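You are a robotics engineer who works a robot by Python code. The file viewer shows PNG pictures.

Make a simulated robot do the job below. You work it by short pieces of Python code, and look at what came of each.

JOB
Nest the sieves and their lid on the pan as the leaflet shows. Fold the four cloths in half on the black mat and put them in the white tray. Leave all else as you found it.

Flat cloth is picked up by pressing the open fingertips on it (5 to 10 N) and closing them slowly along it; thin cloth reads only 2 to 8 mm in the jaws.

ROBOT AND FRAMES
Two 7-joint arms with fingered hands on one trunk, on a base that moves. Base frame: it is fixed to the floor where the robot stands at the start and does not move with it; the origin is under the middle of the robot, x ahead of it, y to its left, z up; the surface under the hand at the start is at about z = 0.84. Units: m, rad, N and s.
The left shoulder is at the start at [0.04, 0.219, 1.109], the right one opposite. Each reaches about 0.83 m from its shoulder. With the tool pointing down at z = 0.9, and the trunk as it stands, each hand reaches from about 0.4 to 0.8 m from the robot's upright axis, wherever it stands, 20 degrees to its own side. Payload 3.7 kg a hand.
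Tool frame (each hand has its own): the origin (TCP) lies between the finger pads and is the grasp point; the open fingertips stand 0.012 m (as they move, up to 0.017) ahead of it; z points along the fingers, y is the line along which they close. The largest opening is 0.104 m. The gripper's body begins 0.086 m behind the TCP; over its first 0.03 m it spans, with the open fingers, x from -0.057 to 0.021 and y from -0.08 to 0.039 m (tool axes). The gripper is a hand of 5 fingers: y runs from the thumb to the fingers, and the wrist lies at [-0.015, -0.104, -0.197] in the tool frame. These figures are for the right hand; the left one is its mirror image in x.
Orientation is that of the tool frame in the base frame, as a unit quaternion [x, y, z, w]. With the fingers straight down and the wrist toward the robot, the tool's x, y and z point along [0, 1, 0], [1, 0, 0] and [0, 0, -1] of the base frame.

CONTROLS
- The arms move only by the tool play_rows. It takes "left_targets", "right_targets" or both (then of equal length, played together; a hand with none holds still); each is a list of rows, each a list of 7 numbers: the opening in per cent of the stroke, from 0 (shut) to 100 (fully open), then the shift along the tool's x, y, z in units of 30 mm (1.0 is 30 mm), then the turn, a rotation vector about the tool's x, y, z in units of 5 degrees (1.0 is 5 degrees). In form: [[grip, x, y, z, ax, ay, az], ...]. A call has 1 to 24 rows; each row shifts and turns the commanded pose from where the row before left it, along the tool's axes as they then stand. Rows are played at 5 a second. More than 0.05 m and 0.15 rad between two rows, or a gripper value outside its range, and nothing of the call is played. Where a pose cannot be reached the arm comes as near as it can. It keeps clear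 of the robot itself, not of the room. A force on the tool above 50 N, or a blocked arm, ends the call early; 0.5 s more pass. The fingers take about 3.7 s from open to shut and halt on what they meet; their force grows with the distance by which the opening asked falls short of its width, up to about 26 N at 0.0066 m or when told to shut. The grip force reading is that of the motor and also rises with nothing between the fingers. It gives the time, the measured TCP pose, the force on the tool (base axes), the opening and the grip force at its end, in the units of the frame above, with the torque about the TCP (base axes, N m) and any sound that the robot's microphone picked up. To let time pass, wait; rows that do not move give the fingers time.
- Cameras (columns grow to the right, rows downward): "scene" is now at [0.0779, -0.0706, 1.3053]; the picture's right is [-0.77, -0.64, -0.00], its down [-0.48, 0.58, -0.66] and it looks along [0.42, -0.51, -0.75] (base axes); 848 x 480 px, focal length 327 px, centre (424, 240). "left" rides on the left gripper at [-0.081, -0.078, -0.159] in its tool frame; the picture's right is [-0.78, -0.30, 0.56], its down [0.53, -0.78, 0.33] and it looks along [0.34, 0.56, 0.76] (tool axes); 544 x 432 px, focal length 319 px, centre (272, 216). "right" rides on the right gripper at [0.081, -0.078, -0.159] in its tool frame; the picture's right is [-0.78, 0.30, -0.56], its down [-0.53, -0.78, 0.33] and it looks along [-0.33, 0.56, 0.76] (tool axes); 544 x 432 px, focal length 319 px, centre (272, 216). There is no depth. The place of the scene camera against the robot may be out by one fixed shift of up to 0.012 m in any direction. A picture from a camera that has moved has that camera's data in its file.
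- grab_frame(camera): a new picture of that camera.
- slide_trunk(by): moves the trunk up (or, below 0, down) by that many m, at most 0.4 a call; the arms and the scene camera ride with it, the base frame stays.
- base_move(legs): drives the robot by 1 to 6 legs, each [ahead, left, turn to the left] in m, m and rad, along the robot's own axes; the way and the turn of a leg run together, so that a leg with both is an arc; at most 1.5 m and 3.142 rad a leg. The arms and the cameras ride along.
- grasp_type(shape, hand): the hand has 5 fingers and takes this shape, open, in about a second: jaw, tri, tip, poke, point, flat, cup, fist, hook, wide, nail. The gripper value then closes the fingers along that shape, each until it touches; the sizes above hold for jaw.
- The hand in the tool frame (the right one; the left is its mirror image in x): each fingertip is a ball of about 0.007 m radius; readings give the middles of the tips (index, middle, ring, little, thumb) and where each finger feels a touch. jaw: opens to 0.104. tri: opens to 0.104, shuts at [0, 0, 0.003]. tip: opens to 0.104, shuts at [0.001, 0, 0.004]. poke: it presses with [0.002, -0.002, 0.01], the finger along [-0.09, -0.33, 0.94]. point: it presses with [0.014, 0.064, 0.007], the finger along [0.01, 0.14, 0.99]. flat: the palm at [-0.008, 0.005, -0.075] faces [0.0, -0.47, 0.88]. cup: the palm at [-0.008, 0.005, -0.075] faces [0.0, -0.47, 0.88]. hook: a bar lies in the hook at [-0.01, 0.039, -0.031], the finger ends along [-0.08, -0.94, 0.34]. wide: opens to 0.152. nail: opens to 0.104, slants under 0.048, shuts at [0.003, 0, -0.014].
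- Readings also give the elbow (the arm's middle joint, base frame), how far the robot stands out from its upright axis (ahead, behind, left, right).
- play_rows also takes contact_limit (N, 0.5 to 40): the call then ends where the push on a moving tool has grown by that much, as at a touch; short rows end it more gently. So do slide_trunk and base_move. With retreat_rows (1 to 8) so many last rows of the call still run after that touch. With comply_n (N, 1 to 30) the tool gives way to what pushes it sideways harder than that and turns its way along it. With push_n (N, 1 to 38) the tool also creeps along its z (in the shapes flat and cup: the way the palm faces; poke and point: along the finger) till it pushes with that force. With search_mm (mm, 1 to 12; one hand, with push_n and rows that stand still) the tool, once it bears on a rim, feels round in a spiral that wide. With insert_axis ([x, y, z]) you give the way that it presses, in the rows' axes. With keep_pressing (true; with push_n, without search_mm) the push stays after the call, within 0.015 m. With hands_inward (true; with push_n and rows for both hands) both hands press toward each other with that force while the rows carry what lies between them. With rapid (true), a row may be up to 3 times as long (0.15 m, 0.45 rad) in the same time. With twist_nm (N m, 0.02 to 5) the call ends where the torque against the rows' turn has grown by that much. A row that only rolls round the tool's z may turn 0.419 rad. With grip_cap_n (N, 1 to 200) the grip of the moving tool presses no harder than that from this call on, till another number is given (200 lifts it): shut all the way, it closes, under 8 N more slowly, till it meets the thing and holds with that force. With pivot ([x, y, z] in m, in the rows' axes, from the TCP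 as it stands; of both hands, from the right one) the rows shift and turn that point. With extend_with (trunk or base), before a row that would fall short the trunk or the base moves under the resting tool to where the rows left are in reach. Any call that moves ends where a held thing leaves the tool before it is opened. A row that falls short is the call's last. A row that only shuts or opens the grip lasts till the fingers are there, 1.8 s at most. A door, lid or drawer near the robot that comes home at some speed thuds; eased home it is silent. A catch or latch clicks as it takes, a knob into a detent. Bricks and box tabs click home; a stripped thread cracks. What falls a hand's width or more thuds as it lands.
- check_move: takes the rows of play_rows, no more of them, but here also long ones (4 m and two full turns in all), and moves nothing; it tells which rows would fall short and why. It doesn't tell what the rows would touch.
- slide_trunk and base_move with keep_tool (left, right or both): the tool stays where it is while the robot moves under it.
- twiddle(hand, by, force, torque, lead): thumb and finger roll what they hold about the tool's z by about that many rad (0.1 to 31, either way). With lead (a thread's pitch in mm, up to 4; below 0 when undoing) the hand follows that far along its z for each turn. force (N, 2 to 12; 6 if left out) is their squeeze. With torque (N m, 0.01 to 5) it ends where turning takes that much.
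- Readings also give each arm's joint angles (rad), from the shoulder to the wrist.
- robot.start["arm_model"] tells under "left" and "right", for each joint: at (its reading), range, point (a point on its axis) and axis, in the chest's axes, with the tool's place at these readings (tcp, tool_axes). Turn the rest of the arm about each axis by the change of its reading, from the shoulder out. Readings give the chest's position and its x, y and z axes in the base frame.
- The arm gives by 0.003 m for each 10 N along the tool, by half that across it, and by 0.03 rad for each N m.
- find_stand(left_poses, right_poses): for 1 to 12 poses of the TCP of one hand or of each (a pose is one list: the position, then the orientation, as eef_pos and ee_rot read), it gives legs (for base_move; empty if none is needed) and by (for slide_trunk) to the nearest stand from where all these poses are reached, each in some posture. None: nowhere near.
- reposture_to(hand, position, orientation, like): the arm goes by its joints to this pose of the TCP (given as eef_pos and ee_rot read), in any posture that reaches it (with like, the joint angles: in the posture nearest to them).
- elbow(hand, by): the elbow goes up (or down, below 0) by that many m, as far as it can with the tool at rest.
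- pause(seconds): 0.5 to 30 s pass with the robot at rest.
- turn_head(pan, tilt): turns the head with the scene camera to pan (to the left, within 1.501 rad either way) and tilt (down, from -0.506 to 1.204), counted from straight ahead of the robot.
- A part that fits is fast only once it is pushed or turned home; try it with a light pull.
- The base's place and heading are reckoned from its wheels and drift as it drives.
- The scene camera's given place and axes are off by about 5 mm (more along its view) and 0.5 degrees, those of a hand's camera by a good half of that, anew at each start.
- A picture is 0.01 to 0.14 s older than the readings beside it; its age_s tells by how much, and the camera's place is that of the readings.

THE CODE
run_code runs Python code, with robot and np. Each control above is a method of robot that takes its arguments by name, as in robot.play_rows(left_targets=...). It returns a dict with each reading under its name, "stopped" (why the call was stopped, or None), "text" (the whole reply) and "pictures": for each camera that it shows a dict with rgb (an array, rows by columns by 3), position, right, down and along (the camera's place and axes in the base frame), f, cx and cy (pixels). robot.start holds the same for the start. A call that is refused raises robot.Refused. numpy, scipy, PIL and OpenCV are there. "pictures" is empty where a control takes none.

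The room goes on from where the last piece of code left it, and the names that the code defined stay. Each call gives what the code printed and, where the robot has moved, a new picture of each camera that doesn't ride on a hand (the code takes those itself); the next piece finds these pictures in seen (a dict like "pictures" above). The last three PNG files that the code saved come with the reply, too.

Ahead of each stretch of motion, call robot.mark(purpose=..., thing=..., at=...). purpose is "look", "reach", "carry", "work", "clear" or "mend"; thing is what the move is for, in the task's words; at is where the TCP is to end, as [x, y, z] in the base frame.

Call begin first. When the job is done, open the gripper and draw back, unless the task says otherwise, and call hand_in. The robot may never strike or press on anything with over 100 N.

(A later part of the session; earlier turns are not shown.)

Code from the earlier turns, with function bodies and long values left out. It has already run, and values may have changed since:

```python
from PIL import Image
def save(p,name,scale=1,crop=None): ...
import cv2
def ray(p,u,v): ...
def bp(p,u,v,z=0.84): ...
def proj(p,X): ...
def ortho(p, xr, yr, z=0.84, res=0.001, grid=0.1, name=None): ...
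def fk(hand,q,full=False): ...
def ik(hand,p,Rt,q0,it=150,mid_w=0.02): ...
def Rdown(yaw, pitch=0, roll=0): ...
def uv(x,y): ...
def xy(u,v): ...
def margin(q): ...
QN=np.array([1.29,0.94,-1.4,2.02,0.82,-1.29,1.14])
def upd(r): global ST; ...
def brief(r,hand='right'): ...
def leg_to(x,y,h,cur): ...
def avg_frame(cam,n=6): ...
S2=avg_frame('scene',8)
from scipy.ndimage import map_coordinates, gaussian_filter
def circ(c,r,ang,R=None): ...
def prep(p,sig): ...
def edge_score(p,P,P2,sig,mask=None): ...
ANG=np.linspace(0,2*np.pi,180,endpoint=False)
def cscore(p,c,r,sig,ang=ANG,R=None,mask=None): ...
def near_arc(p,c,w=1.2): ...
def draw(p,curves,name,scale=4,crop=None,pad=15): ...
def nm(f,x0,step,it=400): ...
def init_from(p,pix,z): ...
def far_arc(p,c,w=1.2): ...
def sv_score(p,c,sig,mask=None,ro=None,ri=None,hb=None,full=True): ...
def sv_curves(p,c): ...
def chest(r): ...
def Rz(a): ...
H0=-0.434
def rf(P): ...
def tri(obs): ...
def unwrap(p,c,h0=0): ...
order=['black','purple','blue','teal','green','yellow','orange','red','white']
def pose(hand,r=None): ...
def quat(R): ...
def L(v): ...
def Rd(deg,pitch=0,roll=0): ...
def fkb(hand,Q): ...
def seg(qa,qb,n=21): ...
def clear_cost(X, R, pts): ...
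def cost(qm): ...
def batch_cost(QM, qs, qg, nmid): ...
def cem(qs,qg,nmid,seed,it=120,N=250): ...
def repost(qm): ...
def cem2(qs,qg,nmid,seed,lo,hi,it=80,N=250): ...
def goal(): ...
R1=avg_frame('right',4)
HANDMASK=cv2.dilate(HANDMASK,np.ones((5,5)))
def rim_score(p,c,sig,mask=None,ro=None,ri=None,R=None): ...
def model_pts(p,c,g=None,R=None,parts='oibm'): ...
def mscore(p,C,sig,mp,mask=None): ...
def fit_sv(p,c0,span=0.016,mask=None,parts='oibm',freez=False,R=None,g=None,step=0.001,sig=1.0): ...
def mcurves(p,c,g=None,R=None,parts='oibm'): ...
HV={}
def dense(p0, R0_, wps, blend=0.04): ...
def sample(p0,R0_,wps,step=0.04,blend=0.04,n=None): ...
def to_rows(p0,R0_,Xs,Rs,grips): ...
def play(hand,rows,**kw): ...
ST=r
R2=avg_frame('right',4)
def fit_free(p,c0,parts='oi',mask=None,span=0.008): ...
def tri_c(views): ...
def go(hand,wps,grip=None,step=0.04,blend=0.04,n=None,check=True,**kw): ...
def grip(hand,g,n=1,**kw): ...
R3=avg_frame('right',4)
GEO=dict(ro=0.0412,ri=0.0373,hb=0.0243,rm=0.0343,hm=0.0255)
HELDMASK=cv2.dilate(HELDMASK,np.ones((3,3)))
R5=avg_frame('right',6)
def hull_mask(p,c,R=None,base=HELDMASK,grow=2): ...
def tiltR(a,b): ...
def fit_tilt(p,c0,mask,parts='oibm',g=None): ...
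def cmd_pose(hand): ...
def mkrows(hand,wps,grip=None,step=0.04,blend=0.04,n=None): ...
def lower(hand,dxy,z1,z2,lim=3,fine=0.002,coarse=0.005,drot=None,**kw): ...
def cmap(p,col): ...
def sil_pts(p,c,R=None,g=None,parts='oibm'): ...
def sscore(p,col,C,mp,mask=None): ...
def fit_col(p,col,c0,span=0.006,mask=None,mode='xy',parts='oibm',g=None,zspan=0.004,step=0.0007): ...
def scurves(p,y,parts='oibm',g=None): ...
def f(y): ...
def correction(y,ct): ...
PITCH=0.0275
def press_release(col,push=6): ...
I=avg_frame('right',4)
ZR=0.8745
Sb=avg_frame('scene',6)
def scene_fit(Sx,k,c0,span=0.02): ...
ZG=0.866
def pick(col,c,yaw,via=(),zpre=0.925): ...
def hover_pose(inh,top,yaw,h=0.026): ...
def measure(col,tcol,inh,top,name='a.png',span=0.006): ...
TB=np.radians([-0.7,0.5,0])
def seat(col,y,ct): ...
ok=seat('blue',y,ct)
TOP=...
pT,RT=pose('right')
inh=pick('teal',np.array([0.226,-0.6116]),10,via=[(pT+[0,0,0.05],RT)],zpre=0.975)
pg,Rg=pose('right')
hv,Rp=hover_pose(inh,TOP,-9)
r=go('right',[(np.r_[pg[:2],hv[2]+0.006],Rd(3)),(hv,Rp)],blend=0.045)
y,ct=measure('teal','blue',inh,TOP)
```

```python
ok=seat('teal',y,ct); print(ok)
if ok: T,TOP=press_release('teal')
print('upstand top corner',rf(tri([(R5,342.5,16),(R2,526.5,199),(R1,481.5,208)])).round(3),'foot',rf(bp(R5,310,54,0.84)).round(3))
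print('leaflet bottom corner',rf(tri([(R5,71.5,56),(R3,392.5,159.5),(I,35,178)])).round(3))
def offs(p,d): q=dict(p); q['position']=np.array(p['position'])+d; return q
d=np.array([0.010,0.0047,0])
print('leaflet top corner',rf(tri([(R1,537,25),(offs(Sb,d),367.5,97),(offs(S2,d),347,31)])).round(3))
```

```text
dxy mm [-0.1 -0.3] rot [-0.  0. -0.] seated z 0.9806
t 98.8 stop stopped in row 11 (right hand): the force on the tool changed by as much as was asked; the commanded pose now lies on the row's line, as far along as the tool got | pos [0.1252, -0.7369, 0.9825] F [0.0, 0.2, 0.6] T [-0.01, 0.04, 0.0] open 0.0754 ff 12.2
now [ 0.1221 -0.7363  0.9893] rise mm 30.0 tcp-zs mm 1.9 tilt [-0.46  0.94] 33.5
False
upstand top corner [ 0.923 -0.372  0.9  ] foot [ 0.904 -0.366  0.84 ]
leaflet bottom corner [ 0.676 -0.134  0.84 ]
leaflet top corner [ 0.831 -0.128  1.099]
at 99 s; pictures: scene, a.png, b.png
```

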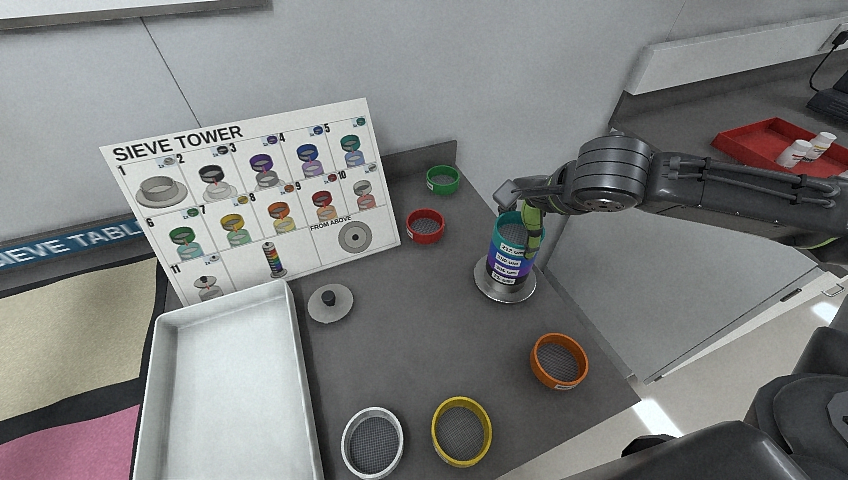

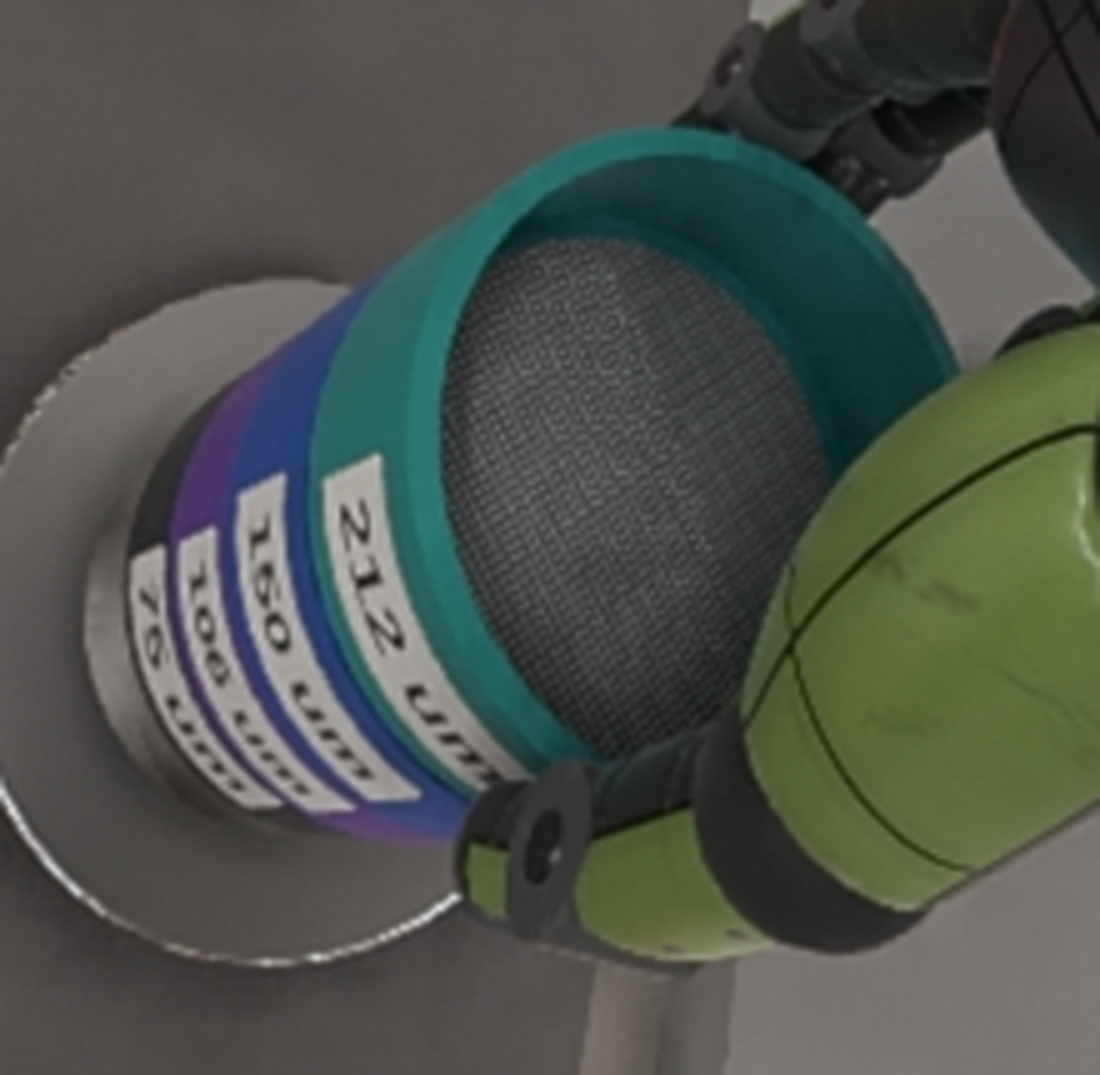

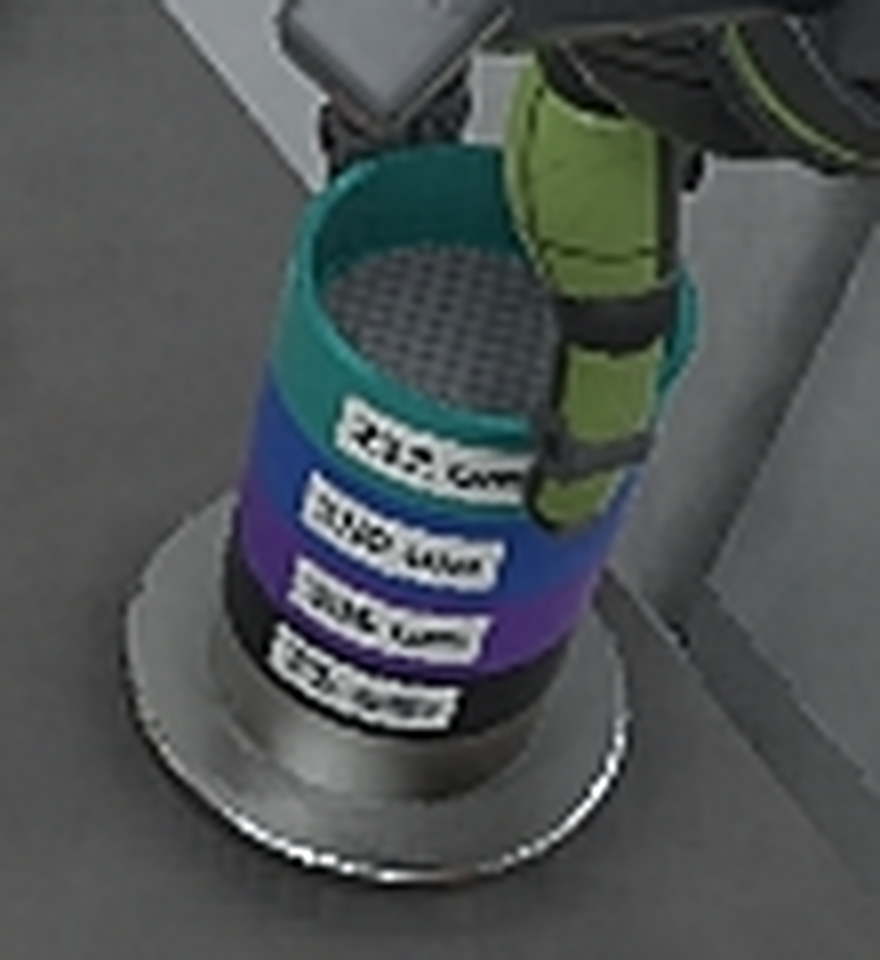

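```python
p0,R0_=pose('right')
robot.mark(purpose='work',thing='press the teal sieve home',at=L(p0-[0,0,0.002]))
r=grip('right',0,n=5,push_n=8)
I2=avg_frame('right',4); p_,R_=pose('right')
y2,s=fit_col(I2,'teal',p_+R_@inh,0.004,HELDMASK,'tilt'); print(y2[:3].round(4),np.degrees(R_.T@np.r_[y2[3:],0]-TB)[:2].round(2))
def unwrap_tower(p,c,ztop,zbot,name,w=1.35,res=0.0002):
    a0=near_arc(p,c,w); U=[]
    for zz in np.arange(ztop,zbot,-res):
        q=proj(p,circ([c[0],c[1],zz],GEO['ro'],np.linspace(a0[0],a0[-1],500)))
        U.append(np.stack([map_coordinates(p['rgb'][...,k].astype(float),[q[:,1]-.5,q[:,0]-.5],order=1) for k in range(3)],-1))
    U=np.ascontiguousarray((np.clip(np.array(U),0,255)/255)**0.7*255).astype(np.uint8)
    for zz in np.arange(np.floor(ztop*100)/100,zbot,-0.01): cv2.putText(U,'- %.2f'%zz,(0,int((ztop-zz)/res)+4),0,0.4,(255,255,0),1)
    if name: Image.fromarray(U).save(name)
    return U
S=avg_frame('scene',8)
a=unwrap_tower(I2,[0.1224,-0.7365],1.0,0.84,None); b=unwrap_tower(offs(S,np.array([0.0085,0.0065,0])),[0.1224,-0.7365],1.0,0.84,None)
Image.fromarray(np.hstack([a,b])).save('a.png')
```

```text
t 99.9 stop None | pos [0.1252, -0.7372, 0.9818] F [-0.4, 0.1, 7.9] T [0.04, 0.08, 0.0] open 0.0751 ff 11.6
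[ 0.1221 -0.7365  0.9892] [-0.29  0.64]
at 100 s; pictures: scene, a.png
```

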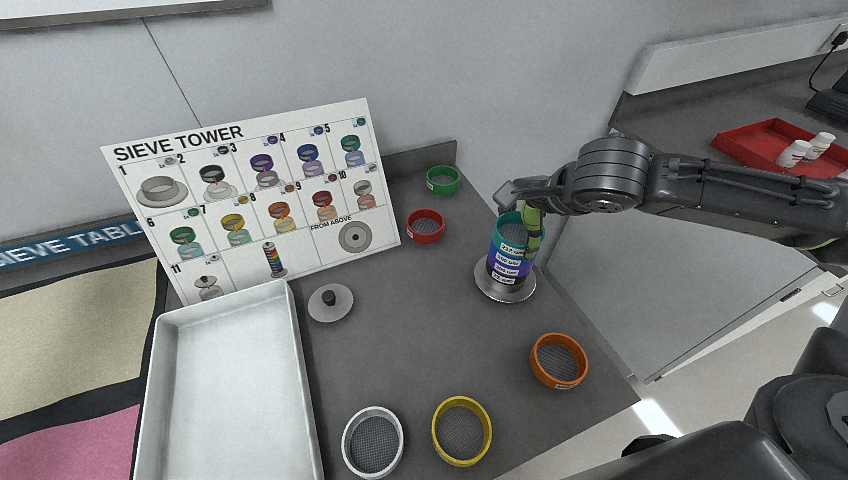

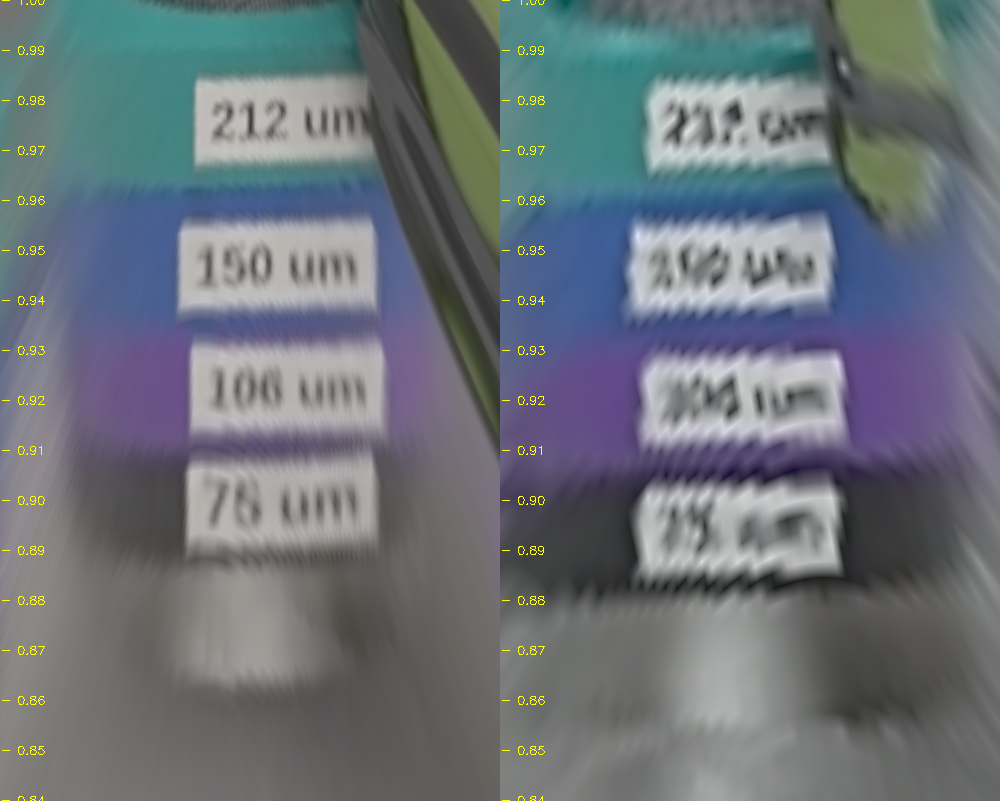

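```python
PITCH=0.028
robot.mark(purpose='clear',thing='teal sieve',at=L(p0+[0,0,0.05]))
r=grip('right',92)
T=avg_frame('right',6); pT,RT=pose('right'); TOP,s=fit_col(T,'teal',y2[:3],0.003,HANDMASK,'xyz'); print(TOP, r['right_fingertips'])
S=avg_frame('scene',6); So=offs(S,np.array([0.009,0.006,0])); cam=np.array(T['position'])
Rv=np.c_[S['right'],S['down'],S['along']]
draw(So,[circ(cam,0.002,ANG,Rv),circ(cam,0.035,ANG,Rv),circ(np.r_[pT[:2],cam[2]],0.147,ANG)],'a.png',7,(450,120,620,290))
t=np.r_[0.4075,-0.8648,ZG]; cp,cR=chest(ST)
for yw in (-35,-42,-48):
    q,ep,er=ik('right',cR.T@(t-cp),cR.T@Rd(yw),np.array(ST['right_joint angles'])); print(yw,q.round(2),round(ep,4),fk('right',q,True)[2][[3,5]].round(3))
```

```text
t 101.8 stop None | pos [0.1256, -0.7382, 0.9815] F [0.0, 0.2, 0.5] T [-0.02, 0.04, 0.0] open 0.0948 ff 0.0
[ 0.12226432 -0.73678426  0.98983948] [[0.0089, 0.055, 0.0045], [-0.0096, 0.0544, 0.0037], [-0.0248, -0.0065, -0.0575], [-0.0371, -0.0078, -0.065], [-0.0002, -0.0564, 0.0044]]
-35 [ 1.24  0.29 -1.08  0.56  0.56 -1.08  0.97] 0.0 [[ 0.334 -0.291 -0.092]
 [ 0.623 -0.248 -0.124]]
-42 [ 1.26  0.23 -1.09  0.45  0.52 -1.1   1.07] 0.0 [[ 0.34  -0.271 -0.085]
 [ 0.629 -0.237 -0.124]]
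-48 [ 1.3   0.13 -1.07  0.27  0.48 -1.09  1.13] 0.0 [[ 0.347 -0.242 -0.074]
 [ 0.636 -0.228 -0.124]]
at 102 s; pictures: scene, a.png
```

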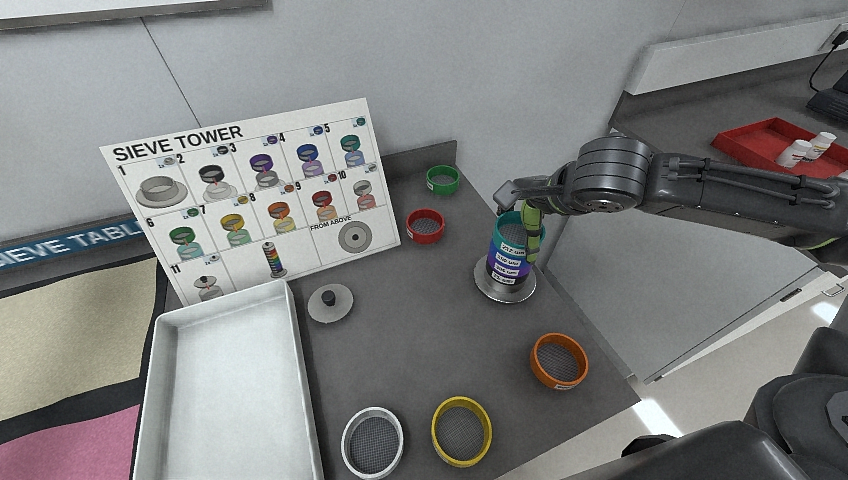

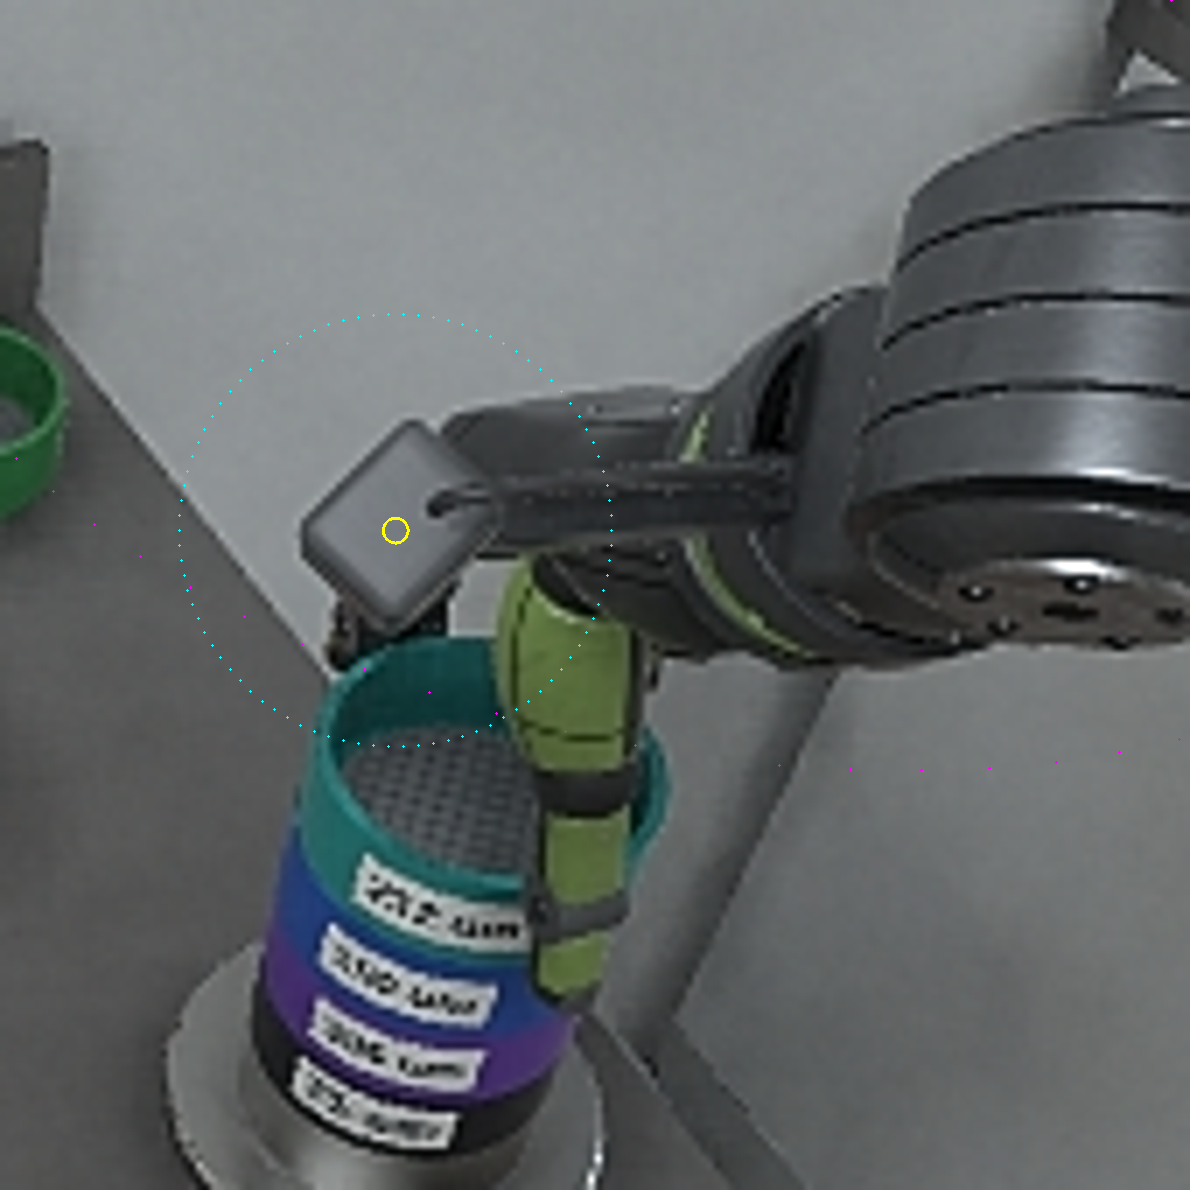

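```python
robot.mark(purpose='reach',thing='green sieve',at=L(t))
Rp=Rd(-38)
r=go('right',[(pT+[0,0,0.052],RT),(np.r_[(pT[:2]+t[:2])/2,1.02],Rd(-22)),(np.r_[t[:2]-Rz(H0)[:2,0]*0.006,0.97],Rp),(np.r_[t[:2],0.925],Rp)],blend=0.03)
print(r['right_joint angles'],rf(r['right_elbow']))
I=avg_frame('right',4); cg,s=fit_col(I,'green',np.r_[t[:2],ZR],0.008,HANDMASK,'xyz'); print(cg,s,rf(cg)); c2,s=fit_col(I,'green',np.r_[t[:2],ZR],0.008,HANDMASK,'xy'); print(c2)
draw(I,scurves(I,cg),'a.png',2,(0,0,544,432));
```

```text
t 105.4 stop None | pos [0.4071, -0.8652, 0.9238] F [-0.1, 0.2, 0.4] T [-0.01, 0.01, 0.0] open 0.0948 ff 0.0
[1.353, 0.351, -1.229, 0.681, 0.686, -1.222, 1.056] [ 0.44824359 -0.30983674  1.129     ]
[ 0.408337   -0.86427751  0.87029504] 40.91832149864823 [ 0.82801406 -0.29372587  0.87029504]
[ 0.40834205 -0.86181945  0.8745    ]
at 105 s; pictures: scene, a.png
```

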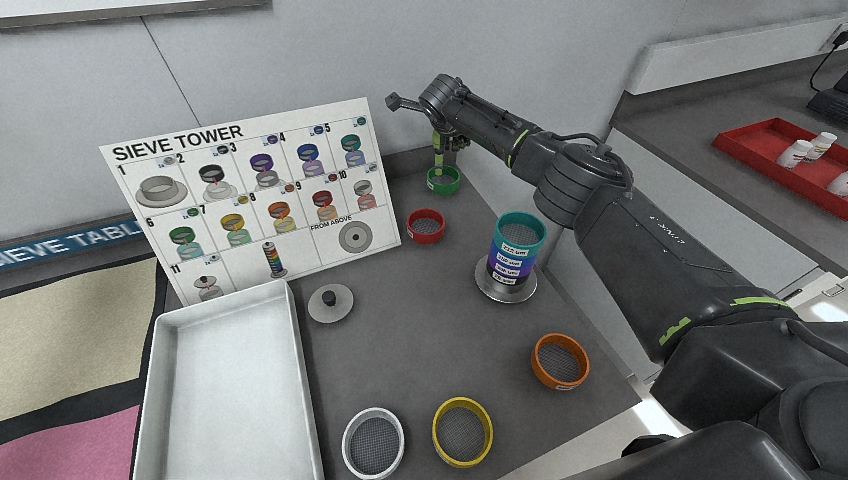

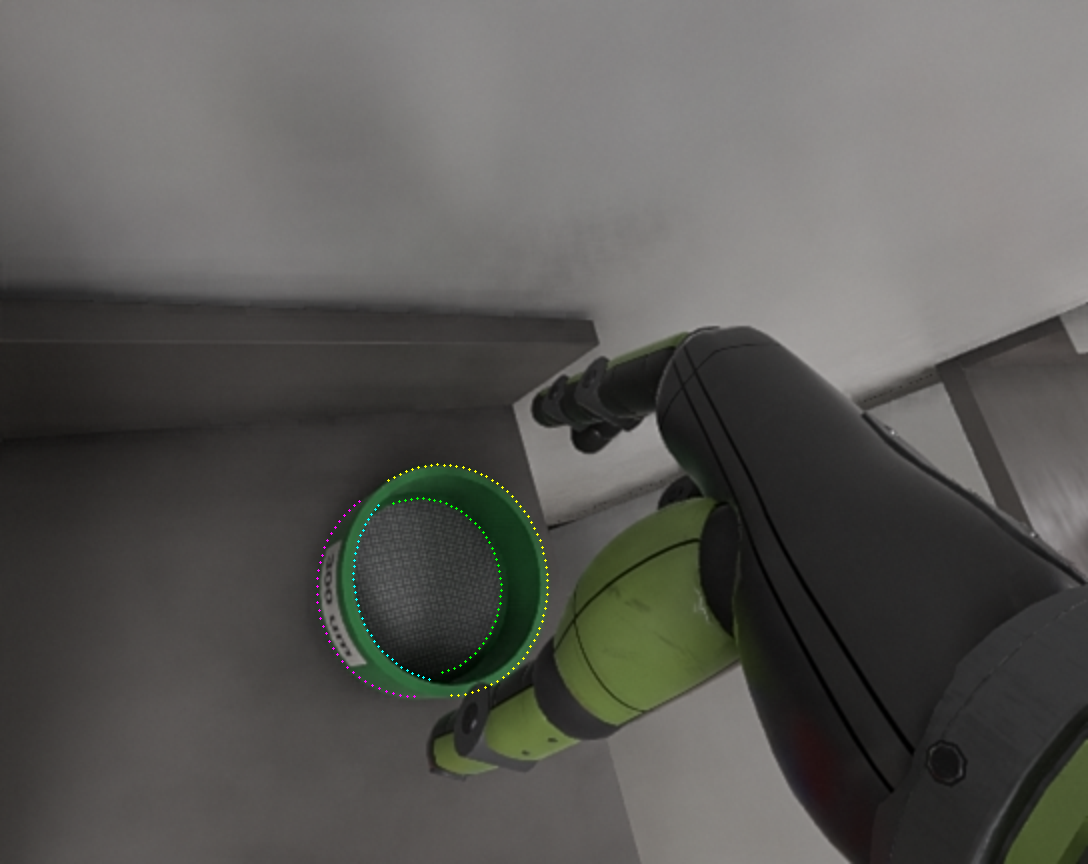

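```python
a=rf(bp(I,200,171,0.90)); b=rf(bp(I,200,206,0.838)); print(a.round(3),b.round(3))
assert min(a[0],b[0])>0.897
def pick(col,c,yaw,via=(),zpre=0.925,zg=None,step=0.04):
    Rp=Rd(yaw); t=np.r_[c[:2],zg or ZG]+Rp@[0.0005,0,0]
    robot.mark(purpose='reach',thing='%s sieve'%col,at=L(t))
    r=go('right',list(via)+([(np.r_[t[:2],zpre],Rp)] if zpre else [])+[(t,Rp)],blend=0.03,step=step)
    G0=avg_frame('right',3); pg,Rg=pose('right')
    cc,s=fit_col(G0,col,np.r_[c[:2],ZR-0.001],0.01,HANDMASK,'xy',step=0.001); d=Rg.T@(cc-pg); print('in open hand',d.round(4),round(s,1),r['right_joint angles'],'elbow',rf(r['right_elbow']).round(3))
    if np.abs(d[:2]).max()>0.006 or r['stopped'] or abs(r['right_contact_force'][2])>2:
        save(G0,'a.png',2); raise RuntimeError('look first')
    r=grip('right',0,grip_cap_n=12); print(r['right_touch'])
    G1=avg_frame('right',3); pg,Rg=pose('right'); globals()['PG']=pg
    y,s=fit_col(G1,col,cc,0.006,HELDMASK,'tilt'); inh=Rg.T@(y[:3]-pg); print('in hand',inh.round(4),np.degrees(Rg.T@np.r_[y[3:],0])[:2].round(2),round(s,1))
    return inh
inh=pick('green',np.array([0.408,-0.8635]),-38,zpre=None,zg=0.8655,step=0.02)
pg,Rg=pose('right'); hv,Rp=hover_pose(inh,TOP,8)
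robot.mark(purpose='carry',thing='green sieve onto the teal one',at=L(hv-[0,0,0.026]))
r=go('right',[(np.r_[pg[:2],0.94],Rd(-38)),(np.r_[(pg[:2]+hv[:2])/2,hv[2]+0.006],Rd(-18)),(hv,Rp)],blend=0.04); print(r['right_touch'],r['right_joint angles'])
y,ct=measure('green','teal',inh,TOP)
```

```text
[ 0.906 -0.276  0.9  ] [ 0.903 -0.301  0.838]
t 106.7 stop None | pos [0.4078, -0.8634, 0.8651] F [0.1, 0.0, 0.4] T [-0.04, 0.0, -0.01] open 0.0948 ff 0.1
in open hand [ 0.0007 -0.0007 -0.0084] 22.5 [1.274, 0.29, -1.227, 0.553, 0.648, -1.094, 1.07] elbow [ 0.447 -0.291  1.104]
t 108.2 stop None | pos [0.4079, -0.8638, 0.8657] F [0.2, 0.0, 1.0] T [0.0, 0.02, 0.0] open 0.076 ff 12.5
[[0.0081, 0.042, 0.0038], [-0.0079, 0.0412, 0.0041], None, None, [0.0013, -0.0393, 0.0033]]
in hand [ 0.0004  0.0012 -0.0038] [ 0.58 -0.45] 30.7
t 111.3 stop None | pos [0.1207, -0.7377, 1.0394] F [-0.1, 0.0, 0.0] T [-0.01, 0.01, 0.0] open 0.076 ff 11.9
[[0.0082, 0.0414, 0.0035], [-0.0079, 0.0423, 0.0046], None, None, [0.0006, -0.0389, 0.0029]] [1.227, 1.445, -1.009, 2.295, 1.258, -1.272, 0.733]
held [ 0.1216 -0.7367  1.0441] inhand [ 0.0012  0.0005 -0.0047] [-0.58  0.71] 33.1
top [ 0.1227 -0.7362  0.9898] 14.7 free z [ 0.1227 -0.7361  0.9899] edges [ 0.1218 -0.7356  0.9898] prior [ 0.1223 -0.7368  0.9898] | offset mm [  1.1   0.5 -54.3]
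at 111 s; pictures: scene, a.png
```

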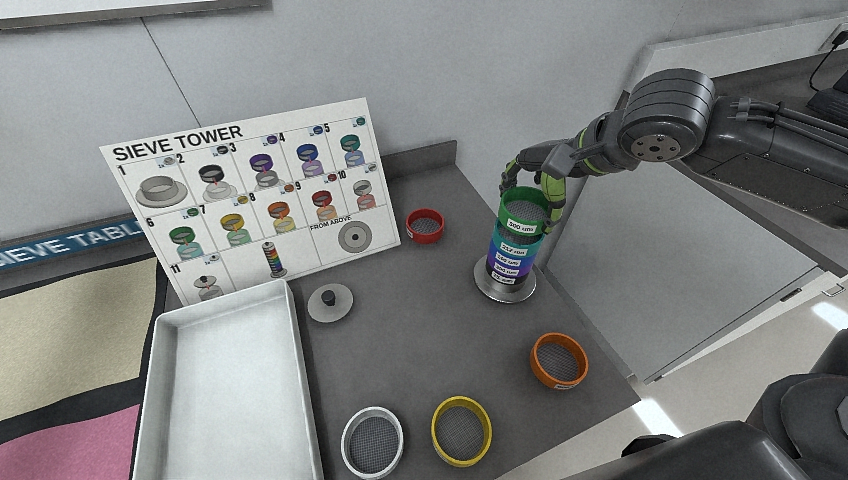

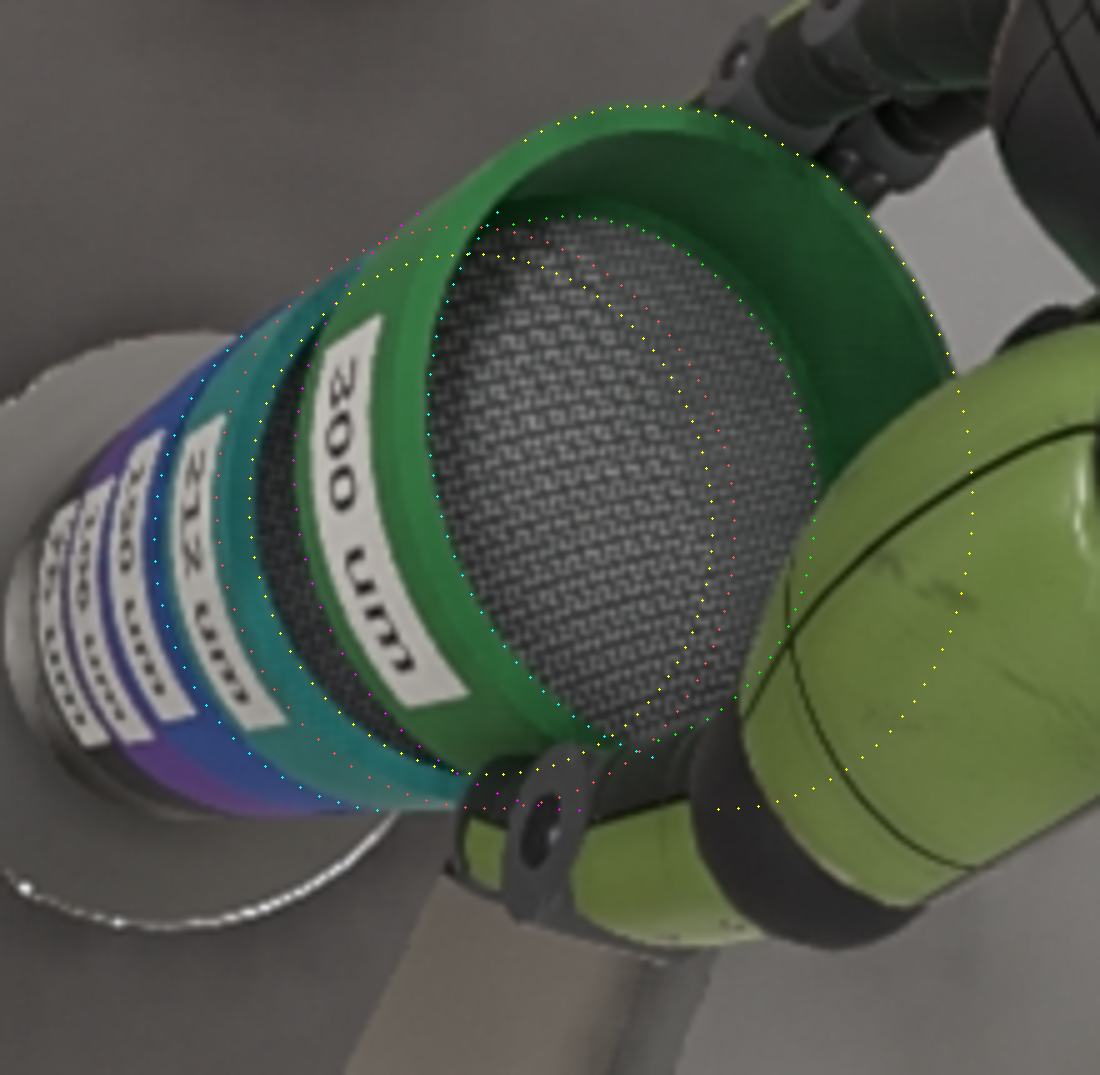

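```python
def seat(col,y,ct,bias=0.0006):
    p0,R0_=pose('right'); ct=ct-bias*(R0_@[0.72,-0.69,0])
    dxy,drot,zs=correction(y,ct)
    if np.linalg.norm(drot)<np.radians(1.0): drot=drot*0
    print('dxy mm',(dxy*1000).round(1),'rot',np.degrees(drot).round(1),'seated z',round(zs,4))
    inh=R0_.T@(y[:3]-p0)
    r=lower('right',dxy,zs+0.011,zs-0.008,drot=drot)
    I=avg_frame('right',4); p_,R_=pose('right')
    y2,s=fit_col(I,col,p_+R_@inh,0.004,HELDMASK,'tilt'); tl=np.degrees(R_.T@np.r_[y2[3:],0]-TB)[:2]
    k=order.index(col); ex=p_[2]-PG[2]-0.0316-k*PITCH
    print('now',y2[:3].round(4),'rise mm',round((y2[2]-ct[2])*1000,1),'tcp-zs mm',round((p_[2]-zs)*1000,1),'excess by kinematics mm',round(ex*1000,1),'tilt',tl.round(2),round(s,1))
    save(I,'a.png',5,(130,185,350,400))
    S=avg_frame('scene',6); q=proj(S,y2[:3]).astype(int); save(S,'b.png',7,(max(0,q[0]-75),max(0,q[1]-35),q[0]+55,q[1]+125))
    return bool(r['stopped']) and ex<0.0025 and p_[2]-zs<0.003 and np.abs(tl).max()<1.7
ok=seat('green',y,ct); print(ok)
if ok: T,TOP=press_release('green')
```

```text
dxy mm [ 1.4 -0.1] rot [-0. -0. -0.] seated z 1.0131
t 114.5 stop stopped in row 13 (right hand): the force on the tool changed by as much as was asked; the commanded pose now lies on the row's line, as far along as the tool got | pos [0.1217, -0.7379, 1.0116] F [0.0, 0.5, 1.9] T [-0.06, -0.02, -0.03] open 0.0757 ff 11.5
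now [ 0.1226 -0.7378  1.0153] rise mm 25.5 tcp-zs mm -1.5 excess by kinematics mm 2.3 tilt [-0.49  0.42] 35.2
True
t 115.5 stop None | pos [0.1219, -0.7375, 1.0111] F [-0.2, -0.4, 6.0] T [-0.02, -0.04, -0.01] open 0.0757 ff 12.4
t 118.3 stop None | pos [0.1231, -0.7374, 1.0104] F [-0.1, 0.3, 0.4] T [-0.05, 0.02, -0.02] open 0.1038 ff 0.1
released: top [ 0.1233 -0.7372  1.0172] tilt fit [ 0.1235 -0.7379  1.0155] [-1.38  1.07] 26.9
at 118 s; pictures: scene, a.png, b.png
```

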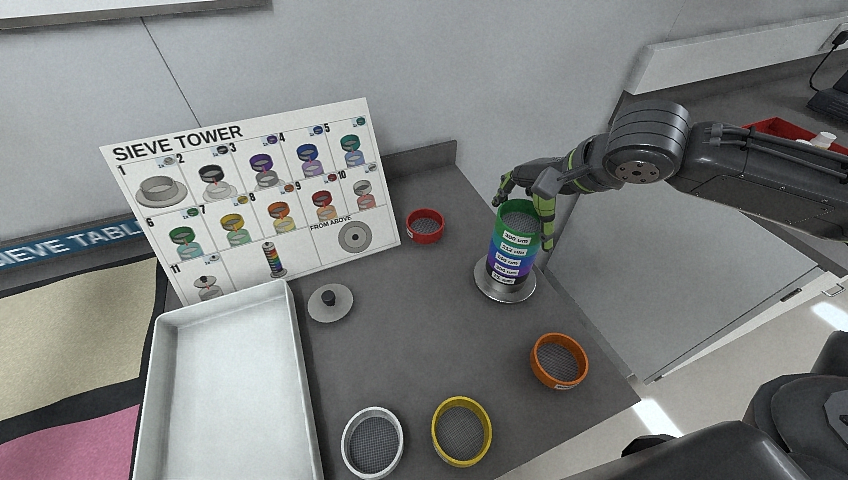

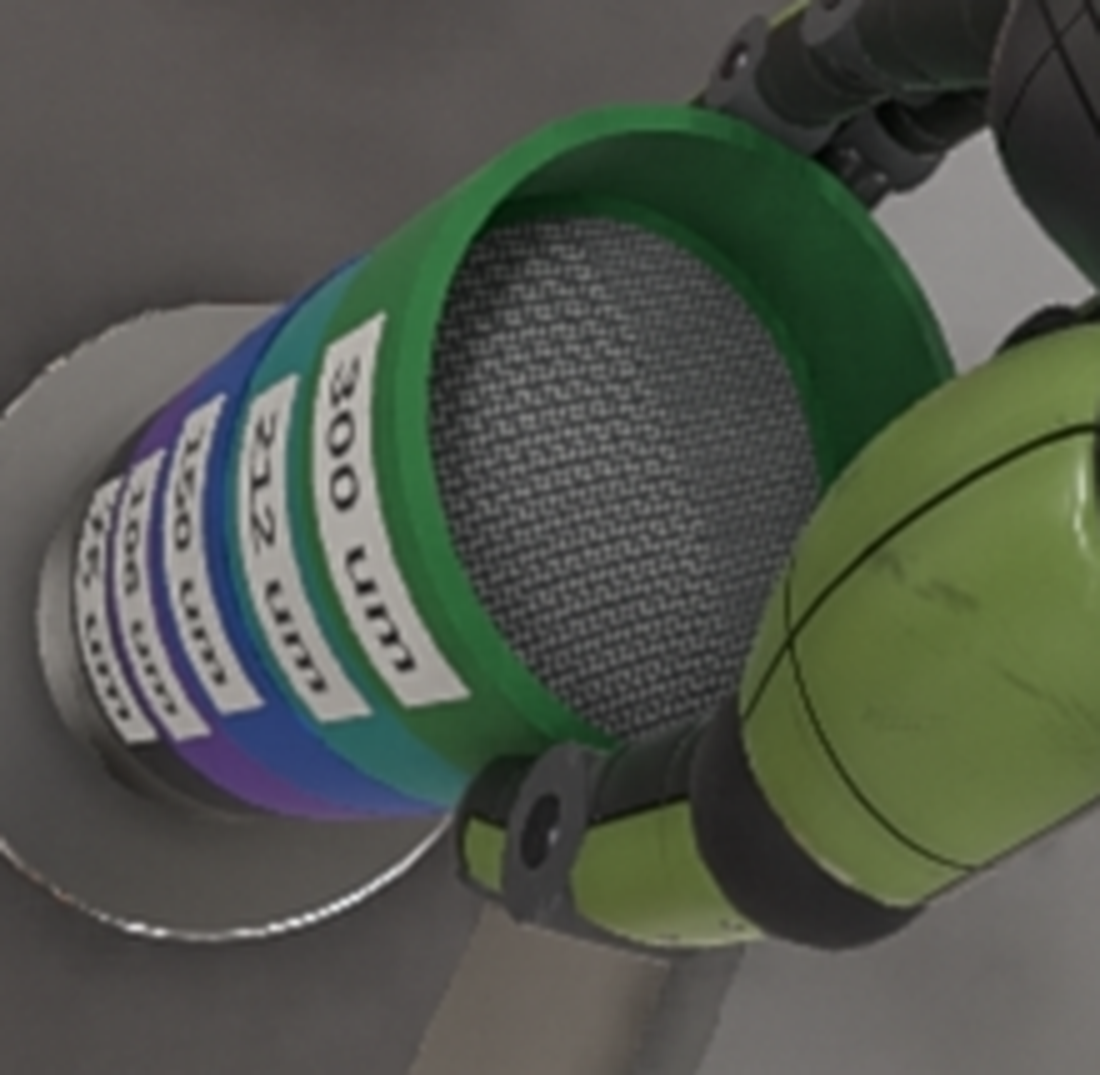

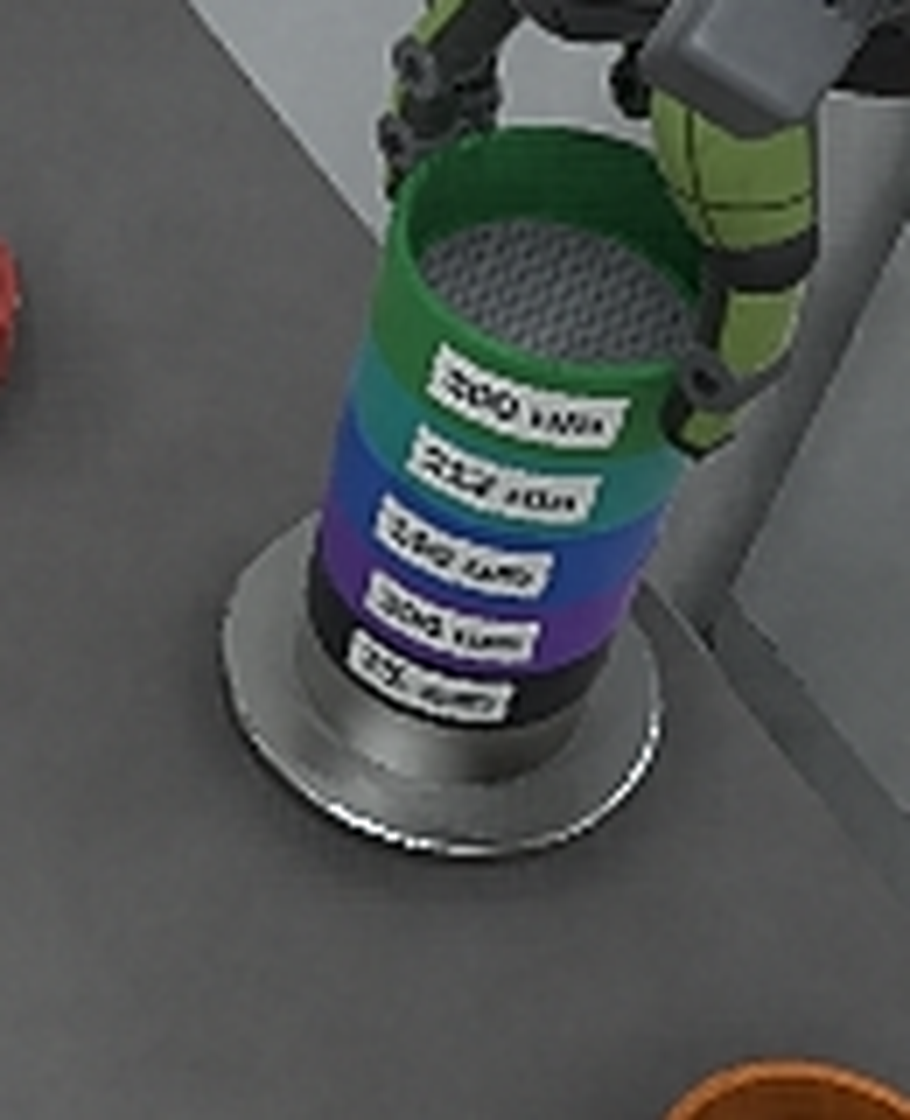

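```python
PB=dict(yellow=(0.303,-0.105),orange=(0.338,-0.29),red=(0.693,-0.196),white=(0.331,0.014),lid=(0.58,0.035)); TW=np.array([0.516,-0.299])
YW=dict(yellow=(0,37),orange=(20,-17),red=(-25,26),white=(-5,33),lid=(10,0)); TZ=dict(yellow=1.065,orange=1.093,red=1.121,white=1.149,lid=1.185)
for dx,dy,h in ((-0.02,0.10,0.126),(-0.02,0.14,0.126),(-0.03,0.10,0.126),(-0.03,0.12,0.10),(-0.01,0.14,0.126),(-0.01,0.18,0.126),(-0.02,0.17,0.126)):
    s=np.array([dx,dy,1.108+h]); out=[]
    for k in PB:
        q,ep,er=ik('right',np.r_[PB[k],0.866]-s,Rdown(np.radians(YW[k][0])),QN,it=70); m1=margin(q) if ep<0.002 else -1
        if k=='red':
            pts=fk('right',q,True)[2]; seg_=pts[3]+np.linspace(0,1,20)[:,None]*(pts[5]-pts[3]); cl=np.linalg.norm(seg_[:,:2]-(TW-s[:2]),axis=1).min()
        q,ep,er=ik('right',np.r_[TW,TZ[k]]-s,Rdown(np.radians(YW[k][1])),QN,it=70); m2=margin(q) if ep<0.002 else -1
        out.append('%s %.2f/%.2f'%(k,m1,m2))
    print((dx,dy,h),' '.join(out),'forearm-stack',round(cl,3))
print(ST['trunk travel left (down, up)'],ST['robot x, y, heading'],rf(np.r_[ST['robot x, y, heading'][:2],0]))
```

```text
(-0.02, 0.1, 0.126) yellow 0.07/0.80 orange 0.50/0.68 red 0.48/0.75 white 0.25/0.65 lid 0.77/0.62 forearm-stack 0.125
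(-0.02, 0.14, 0.126) yellow 0.09/0.75 orange 0.61/0.72 red 0.39/0.72 white 0.20/0.62 lid 0.87/0.63 forearm-stack 0.134
(-0.03, 0.1, 0.126) yellow 0.10/0.79 orange 0.53/0.69 red 0.24/0.74 white 0.28/0.65 lid 0.75/0.62 forearm-stack 0.135
(-0.03, 0.12, 0.1) yellow 0.04/0.71 orange 0.53/0.66 red 0.39/0.68 white 0.19/0.58 lid 0.82/0.58 forearm-stack 0.132
(-0.01, 0.14, 0.126) yellow 0.06/0.76 orange 0.58/0.72 red 0.56/0.73 white 0.17/0.62 lid 0.89/0.62 forearm-stack 0.128
(-0.01, 0.18, 0.126) yellow 0.10/0.71 orange 0.71/0.76 red 0.44/0.69 white 0.13/0.58 lid 0.98/0.62 forearm-stack 0.138
(-0.02, 0.17, 0.126) yellow 0.11/0.71 orange 0.70/0.76 red 0.23/0.69 white 0.17/0.58 lid 0.94/0.63 forearm-stack 0.143
[-0.425, 0.047] [-0.1202, -0.2953, -0.435] [0.10922027 0.00025073 0.        ]
at 118 s; pictures: none, as the robot has not moved
```

```python
robot.mark(purpose='clear',thing='green sieve',at=L(pose('right')[0]+[0,0,0.044]))
r=upd(robot.slide_trunk(by=0.044)); brief(r)
assert r['right_eef_pos'][2]>1.048
Sa=avg_frame('scene',6)
robot.mark(purpose='reach',thing='yellow sieve',at=[0.011,-0.4725,0.866])
r=upd(robot.base_move(legs=[[-0.124,0.15,0]])); brief(r); print(r['robot x, y, heading'],rf(np.r_[r['robot x, y, heading'][:2],0]))
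I=avg_frame('right',4); Sb=avg_frame('scene',6); cur=[]; cur2=[]
HV['yellow']=np.array([0.011,-0.4725,ZR]); HV['orange']=np.array([-0.0346,-0.655,ZR])
for k in ('red','yellow','orange'):
    a=scene_fit(Sa,k,HV[k]-[0.01,0.005,0]); b=scene_fit(Sb,k,a,0.03); print(k,a.round(4),b.round(4),((b-a)*1000).round(1)); cur+=scurves(Sb,b)
b=scene_fit(Sb,'green',TOP-[0.009,0.006,0],0.03); print('tower',b,(TOP-b).round(4)); cur+=scurves(Sb,b)
draw(Sb,cur,'b.png',3.5)
cy,s=fit_col(I,'yellow',HV['yellow'],0.03,HANDMASK,'xy',step=0.001); print('yellow by hand',cy,s)
draw(I,scurves(I,cy),'a.png',2,(0,0,544,432));
```

```text
t 119.5 stop None | pos [0.1227, -0.7368, 1.0533] F [-0.1, 0.5, 0.8] T [-0.06, 0.04, -0.03] open 0.1038 ff 0.0
t 121.6 stop None | pos [0.0786, -0.5532, 1.0548] F [-0.1, 0.1, 0.3] T [-0.02, 0.01, -0.01] open 0.1038 ff 0.0
[-0.1638, -0.1098, -0.431] [-0.00834098  0.15021927  0.        ]
red [ 0.3166 -0.7228  0.8745] [ 0.316  -0.7246  0.8745] [-0.6 -1.7  0. ]
yellow [-0.0012 -0.4768  0.8745] [-7.000e-04 -4.799e-01  8.745e-01] [ 0.5 -3.1  0. ]
orange [-0.047  -0.6632  0.8745] [-0.0466 -0.6607  0.8745] [0.4 2.5 0. ]
tower [ 0.10493287 -0.71840477  1.01724797] [ 0.0184 -0.0188  0.    ]
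yellow by hand [ 0.00503302 -0.47430266  0.8745    ] 38.23232979328163
at 122 s; pictures: scene, b.png, a.png
```

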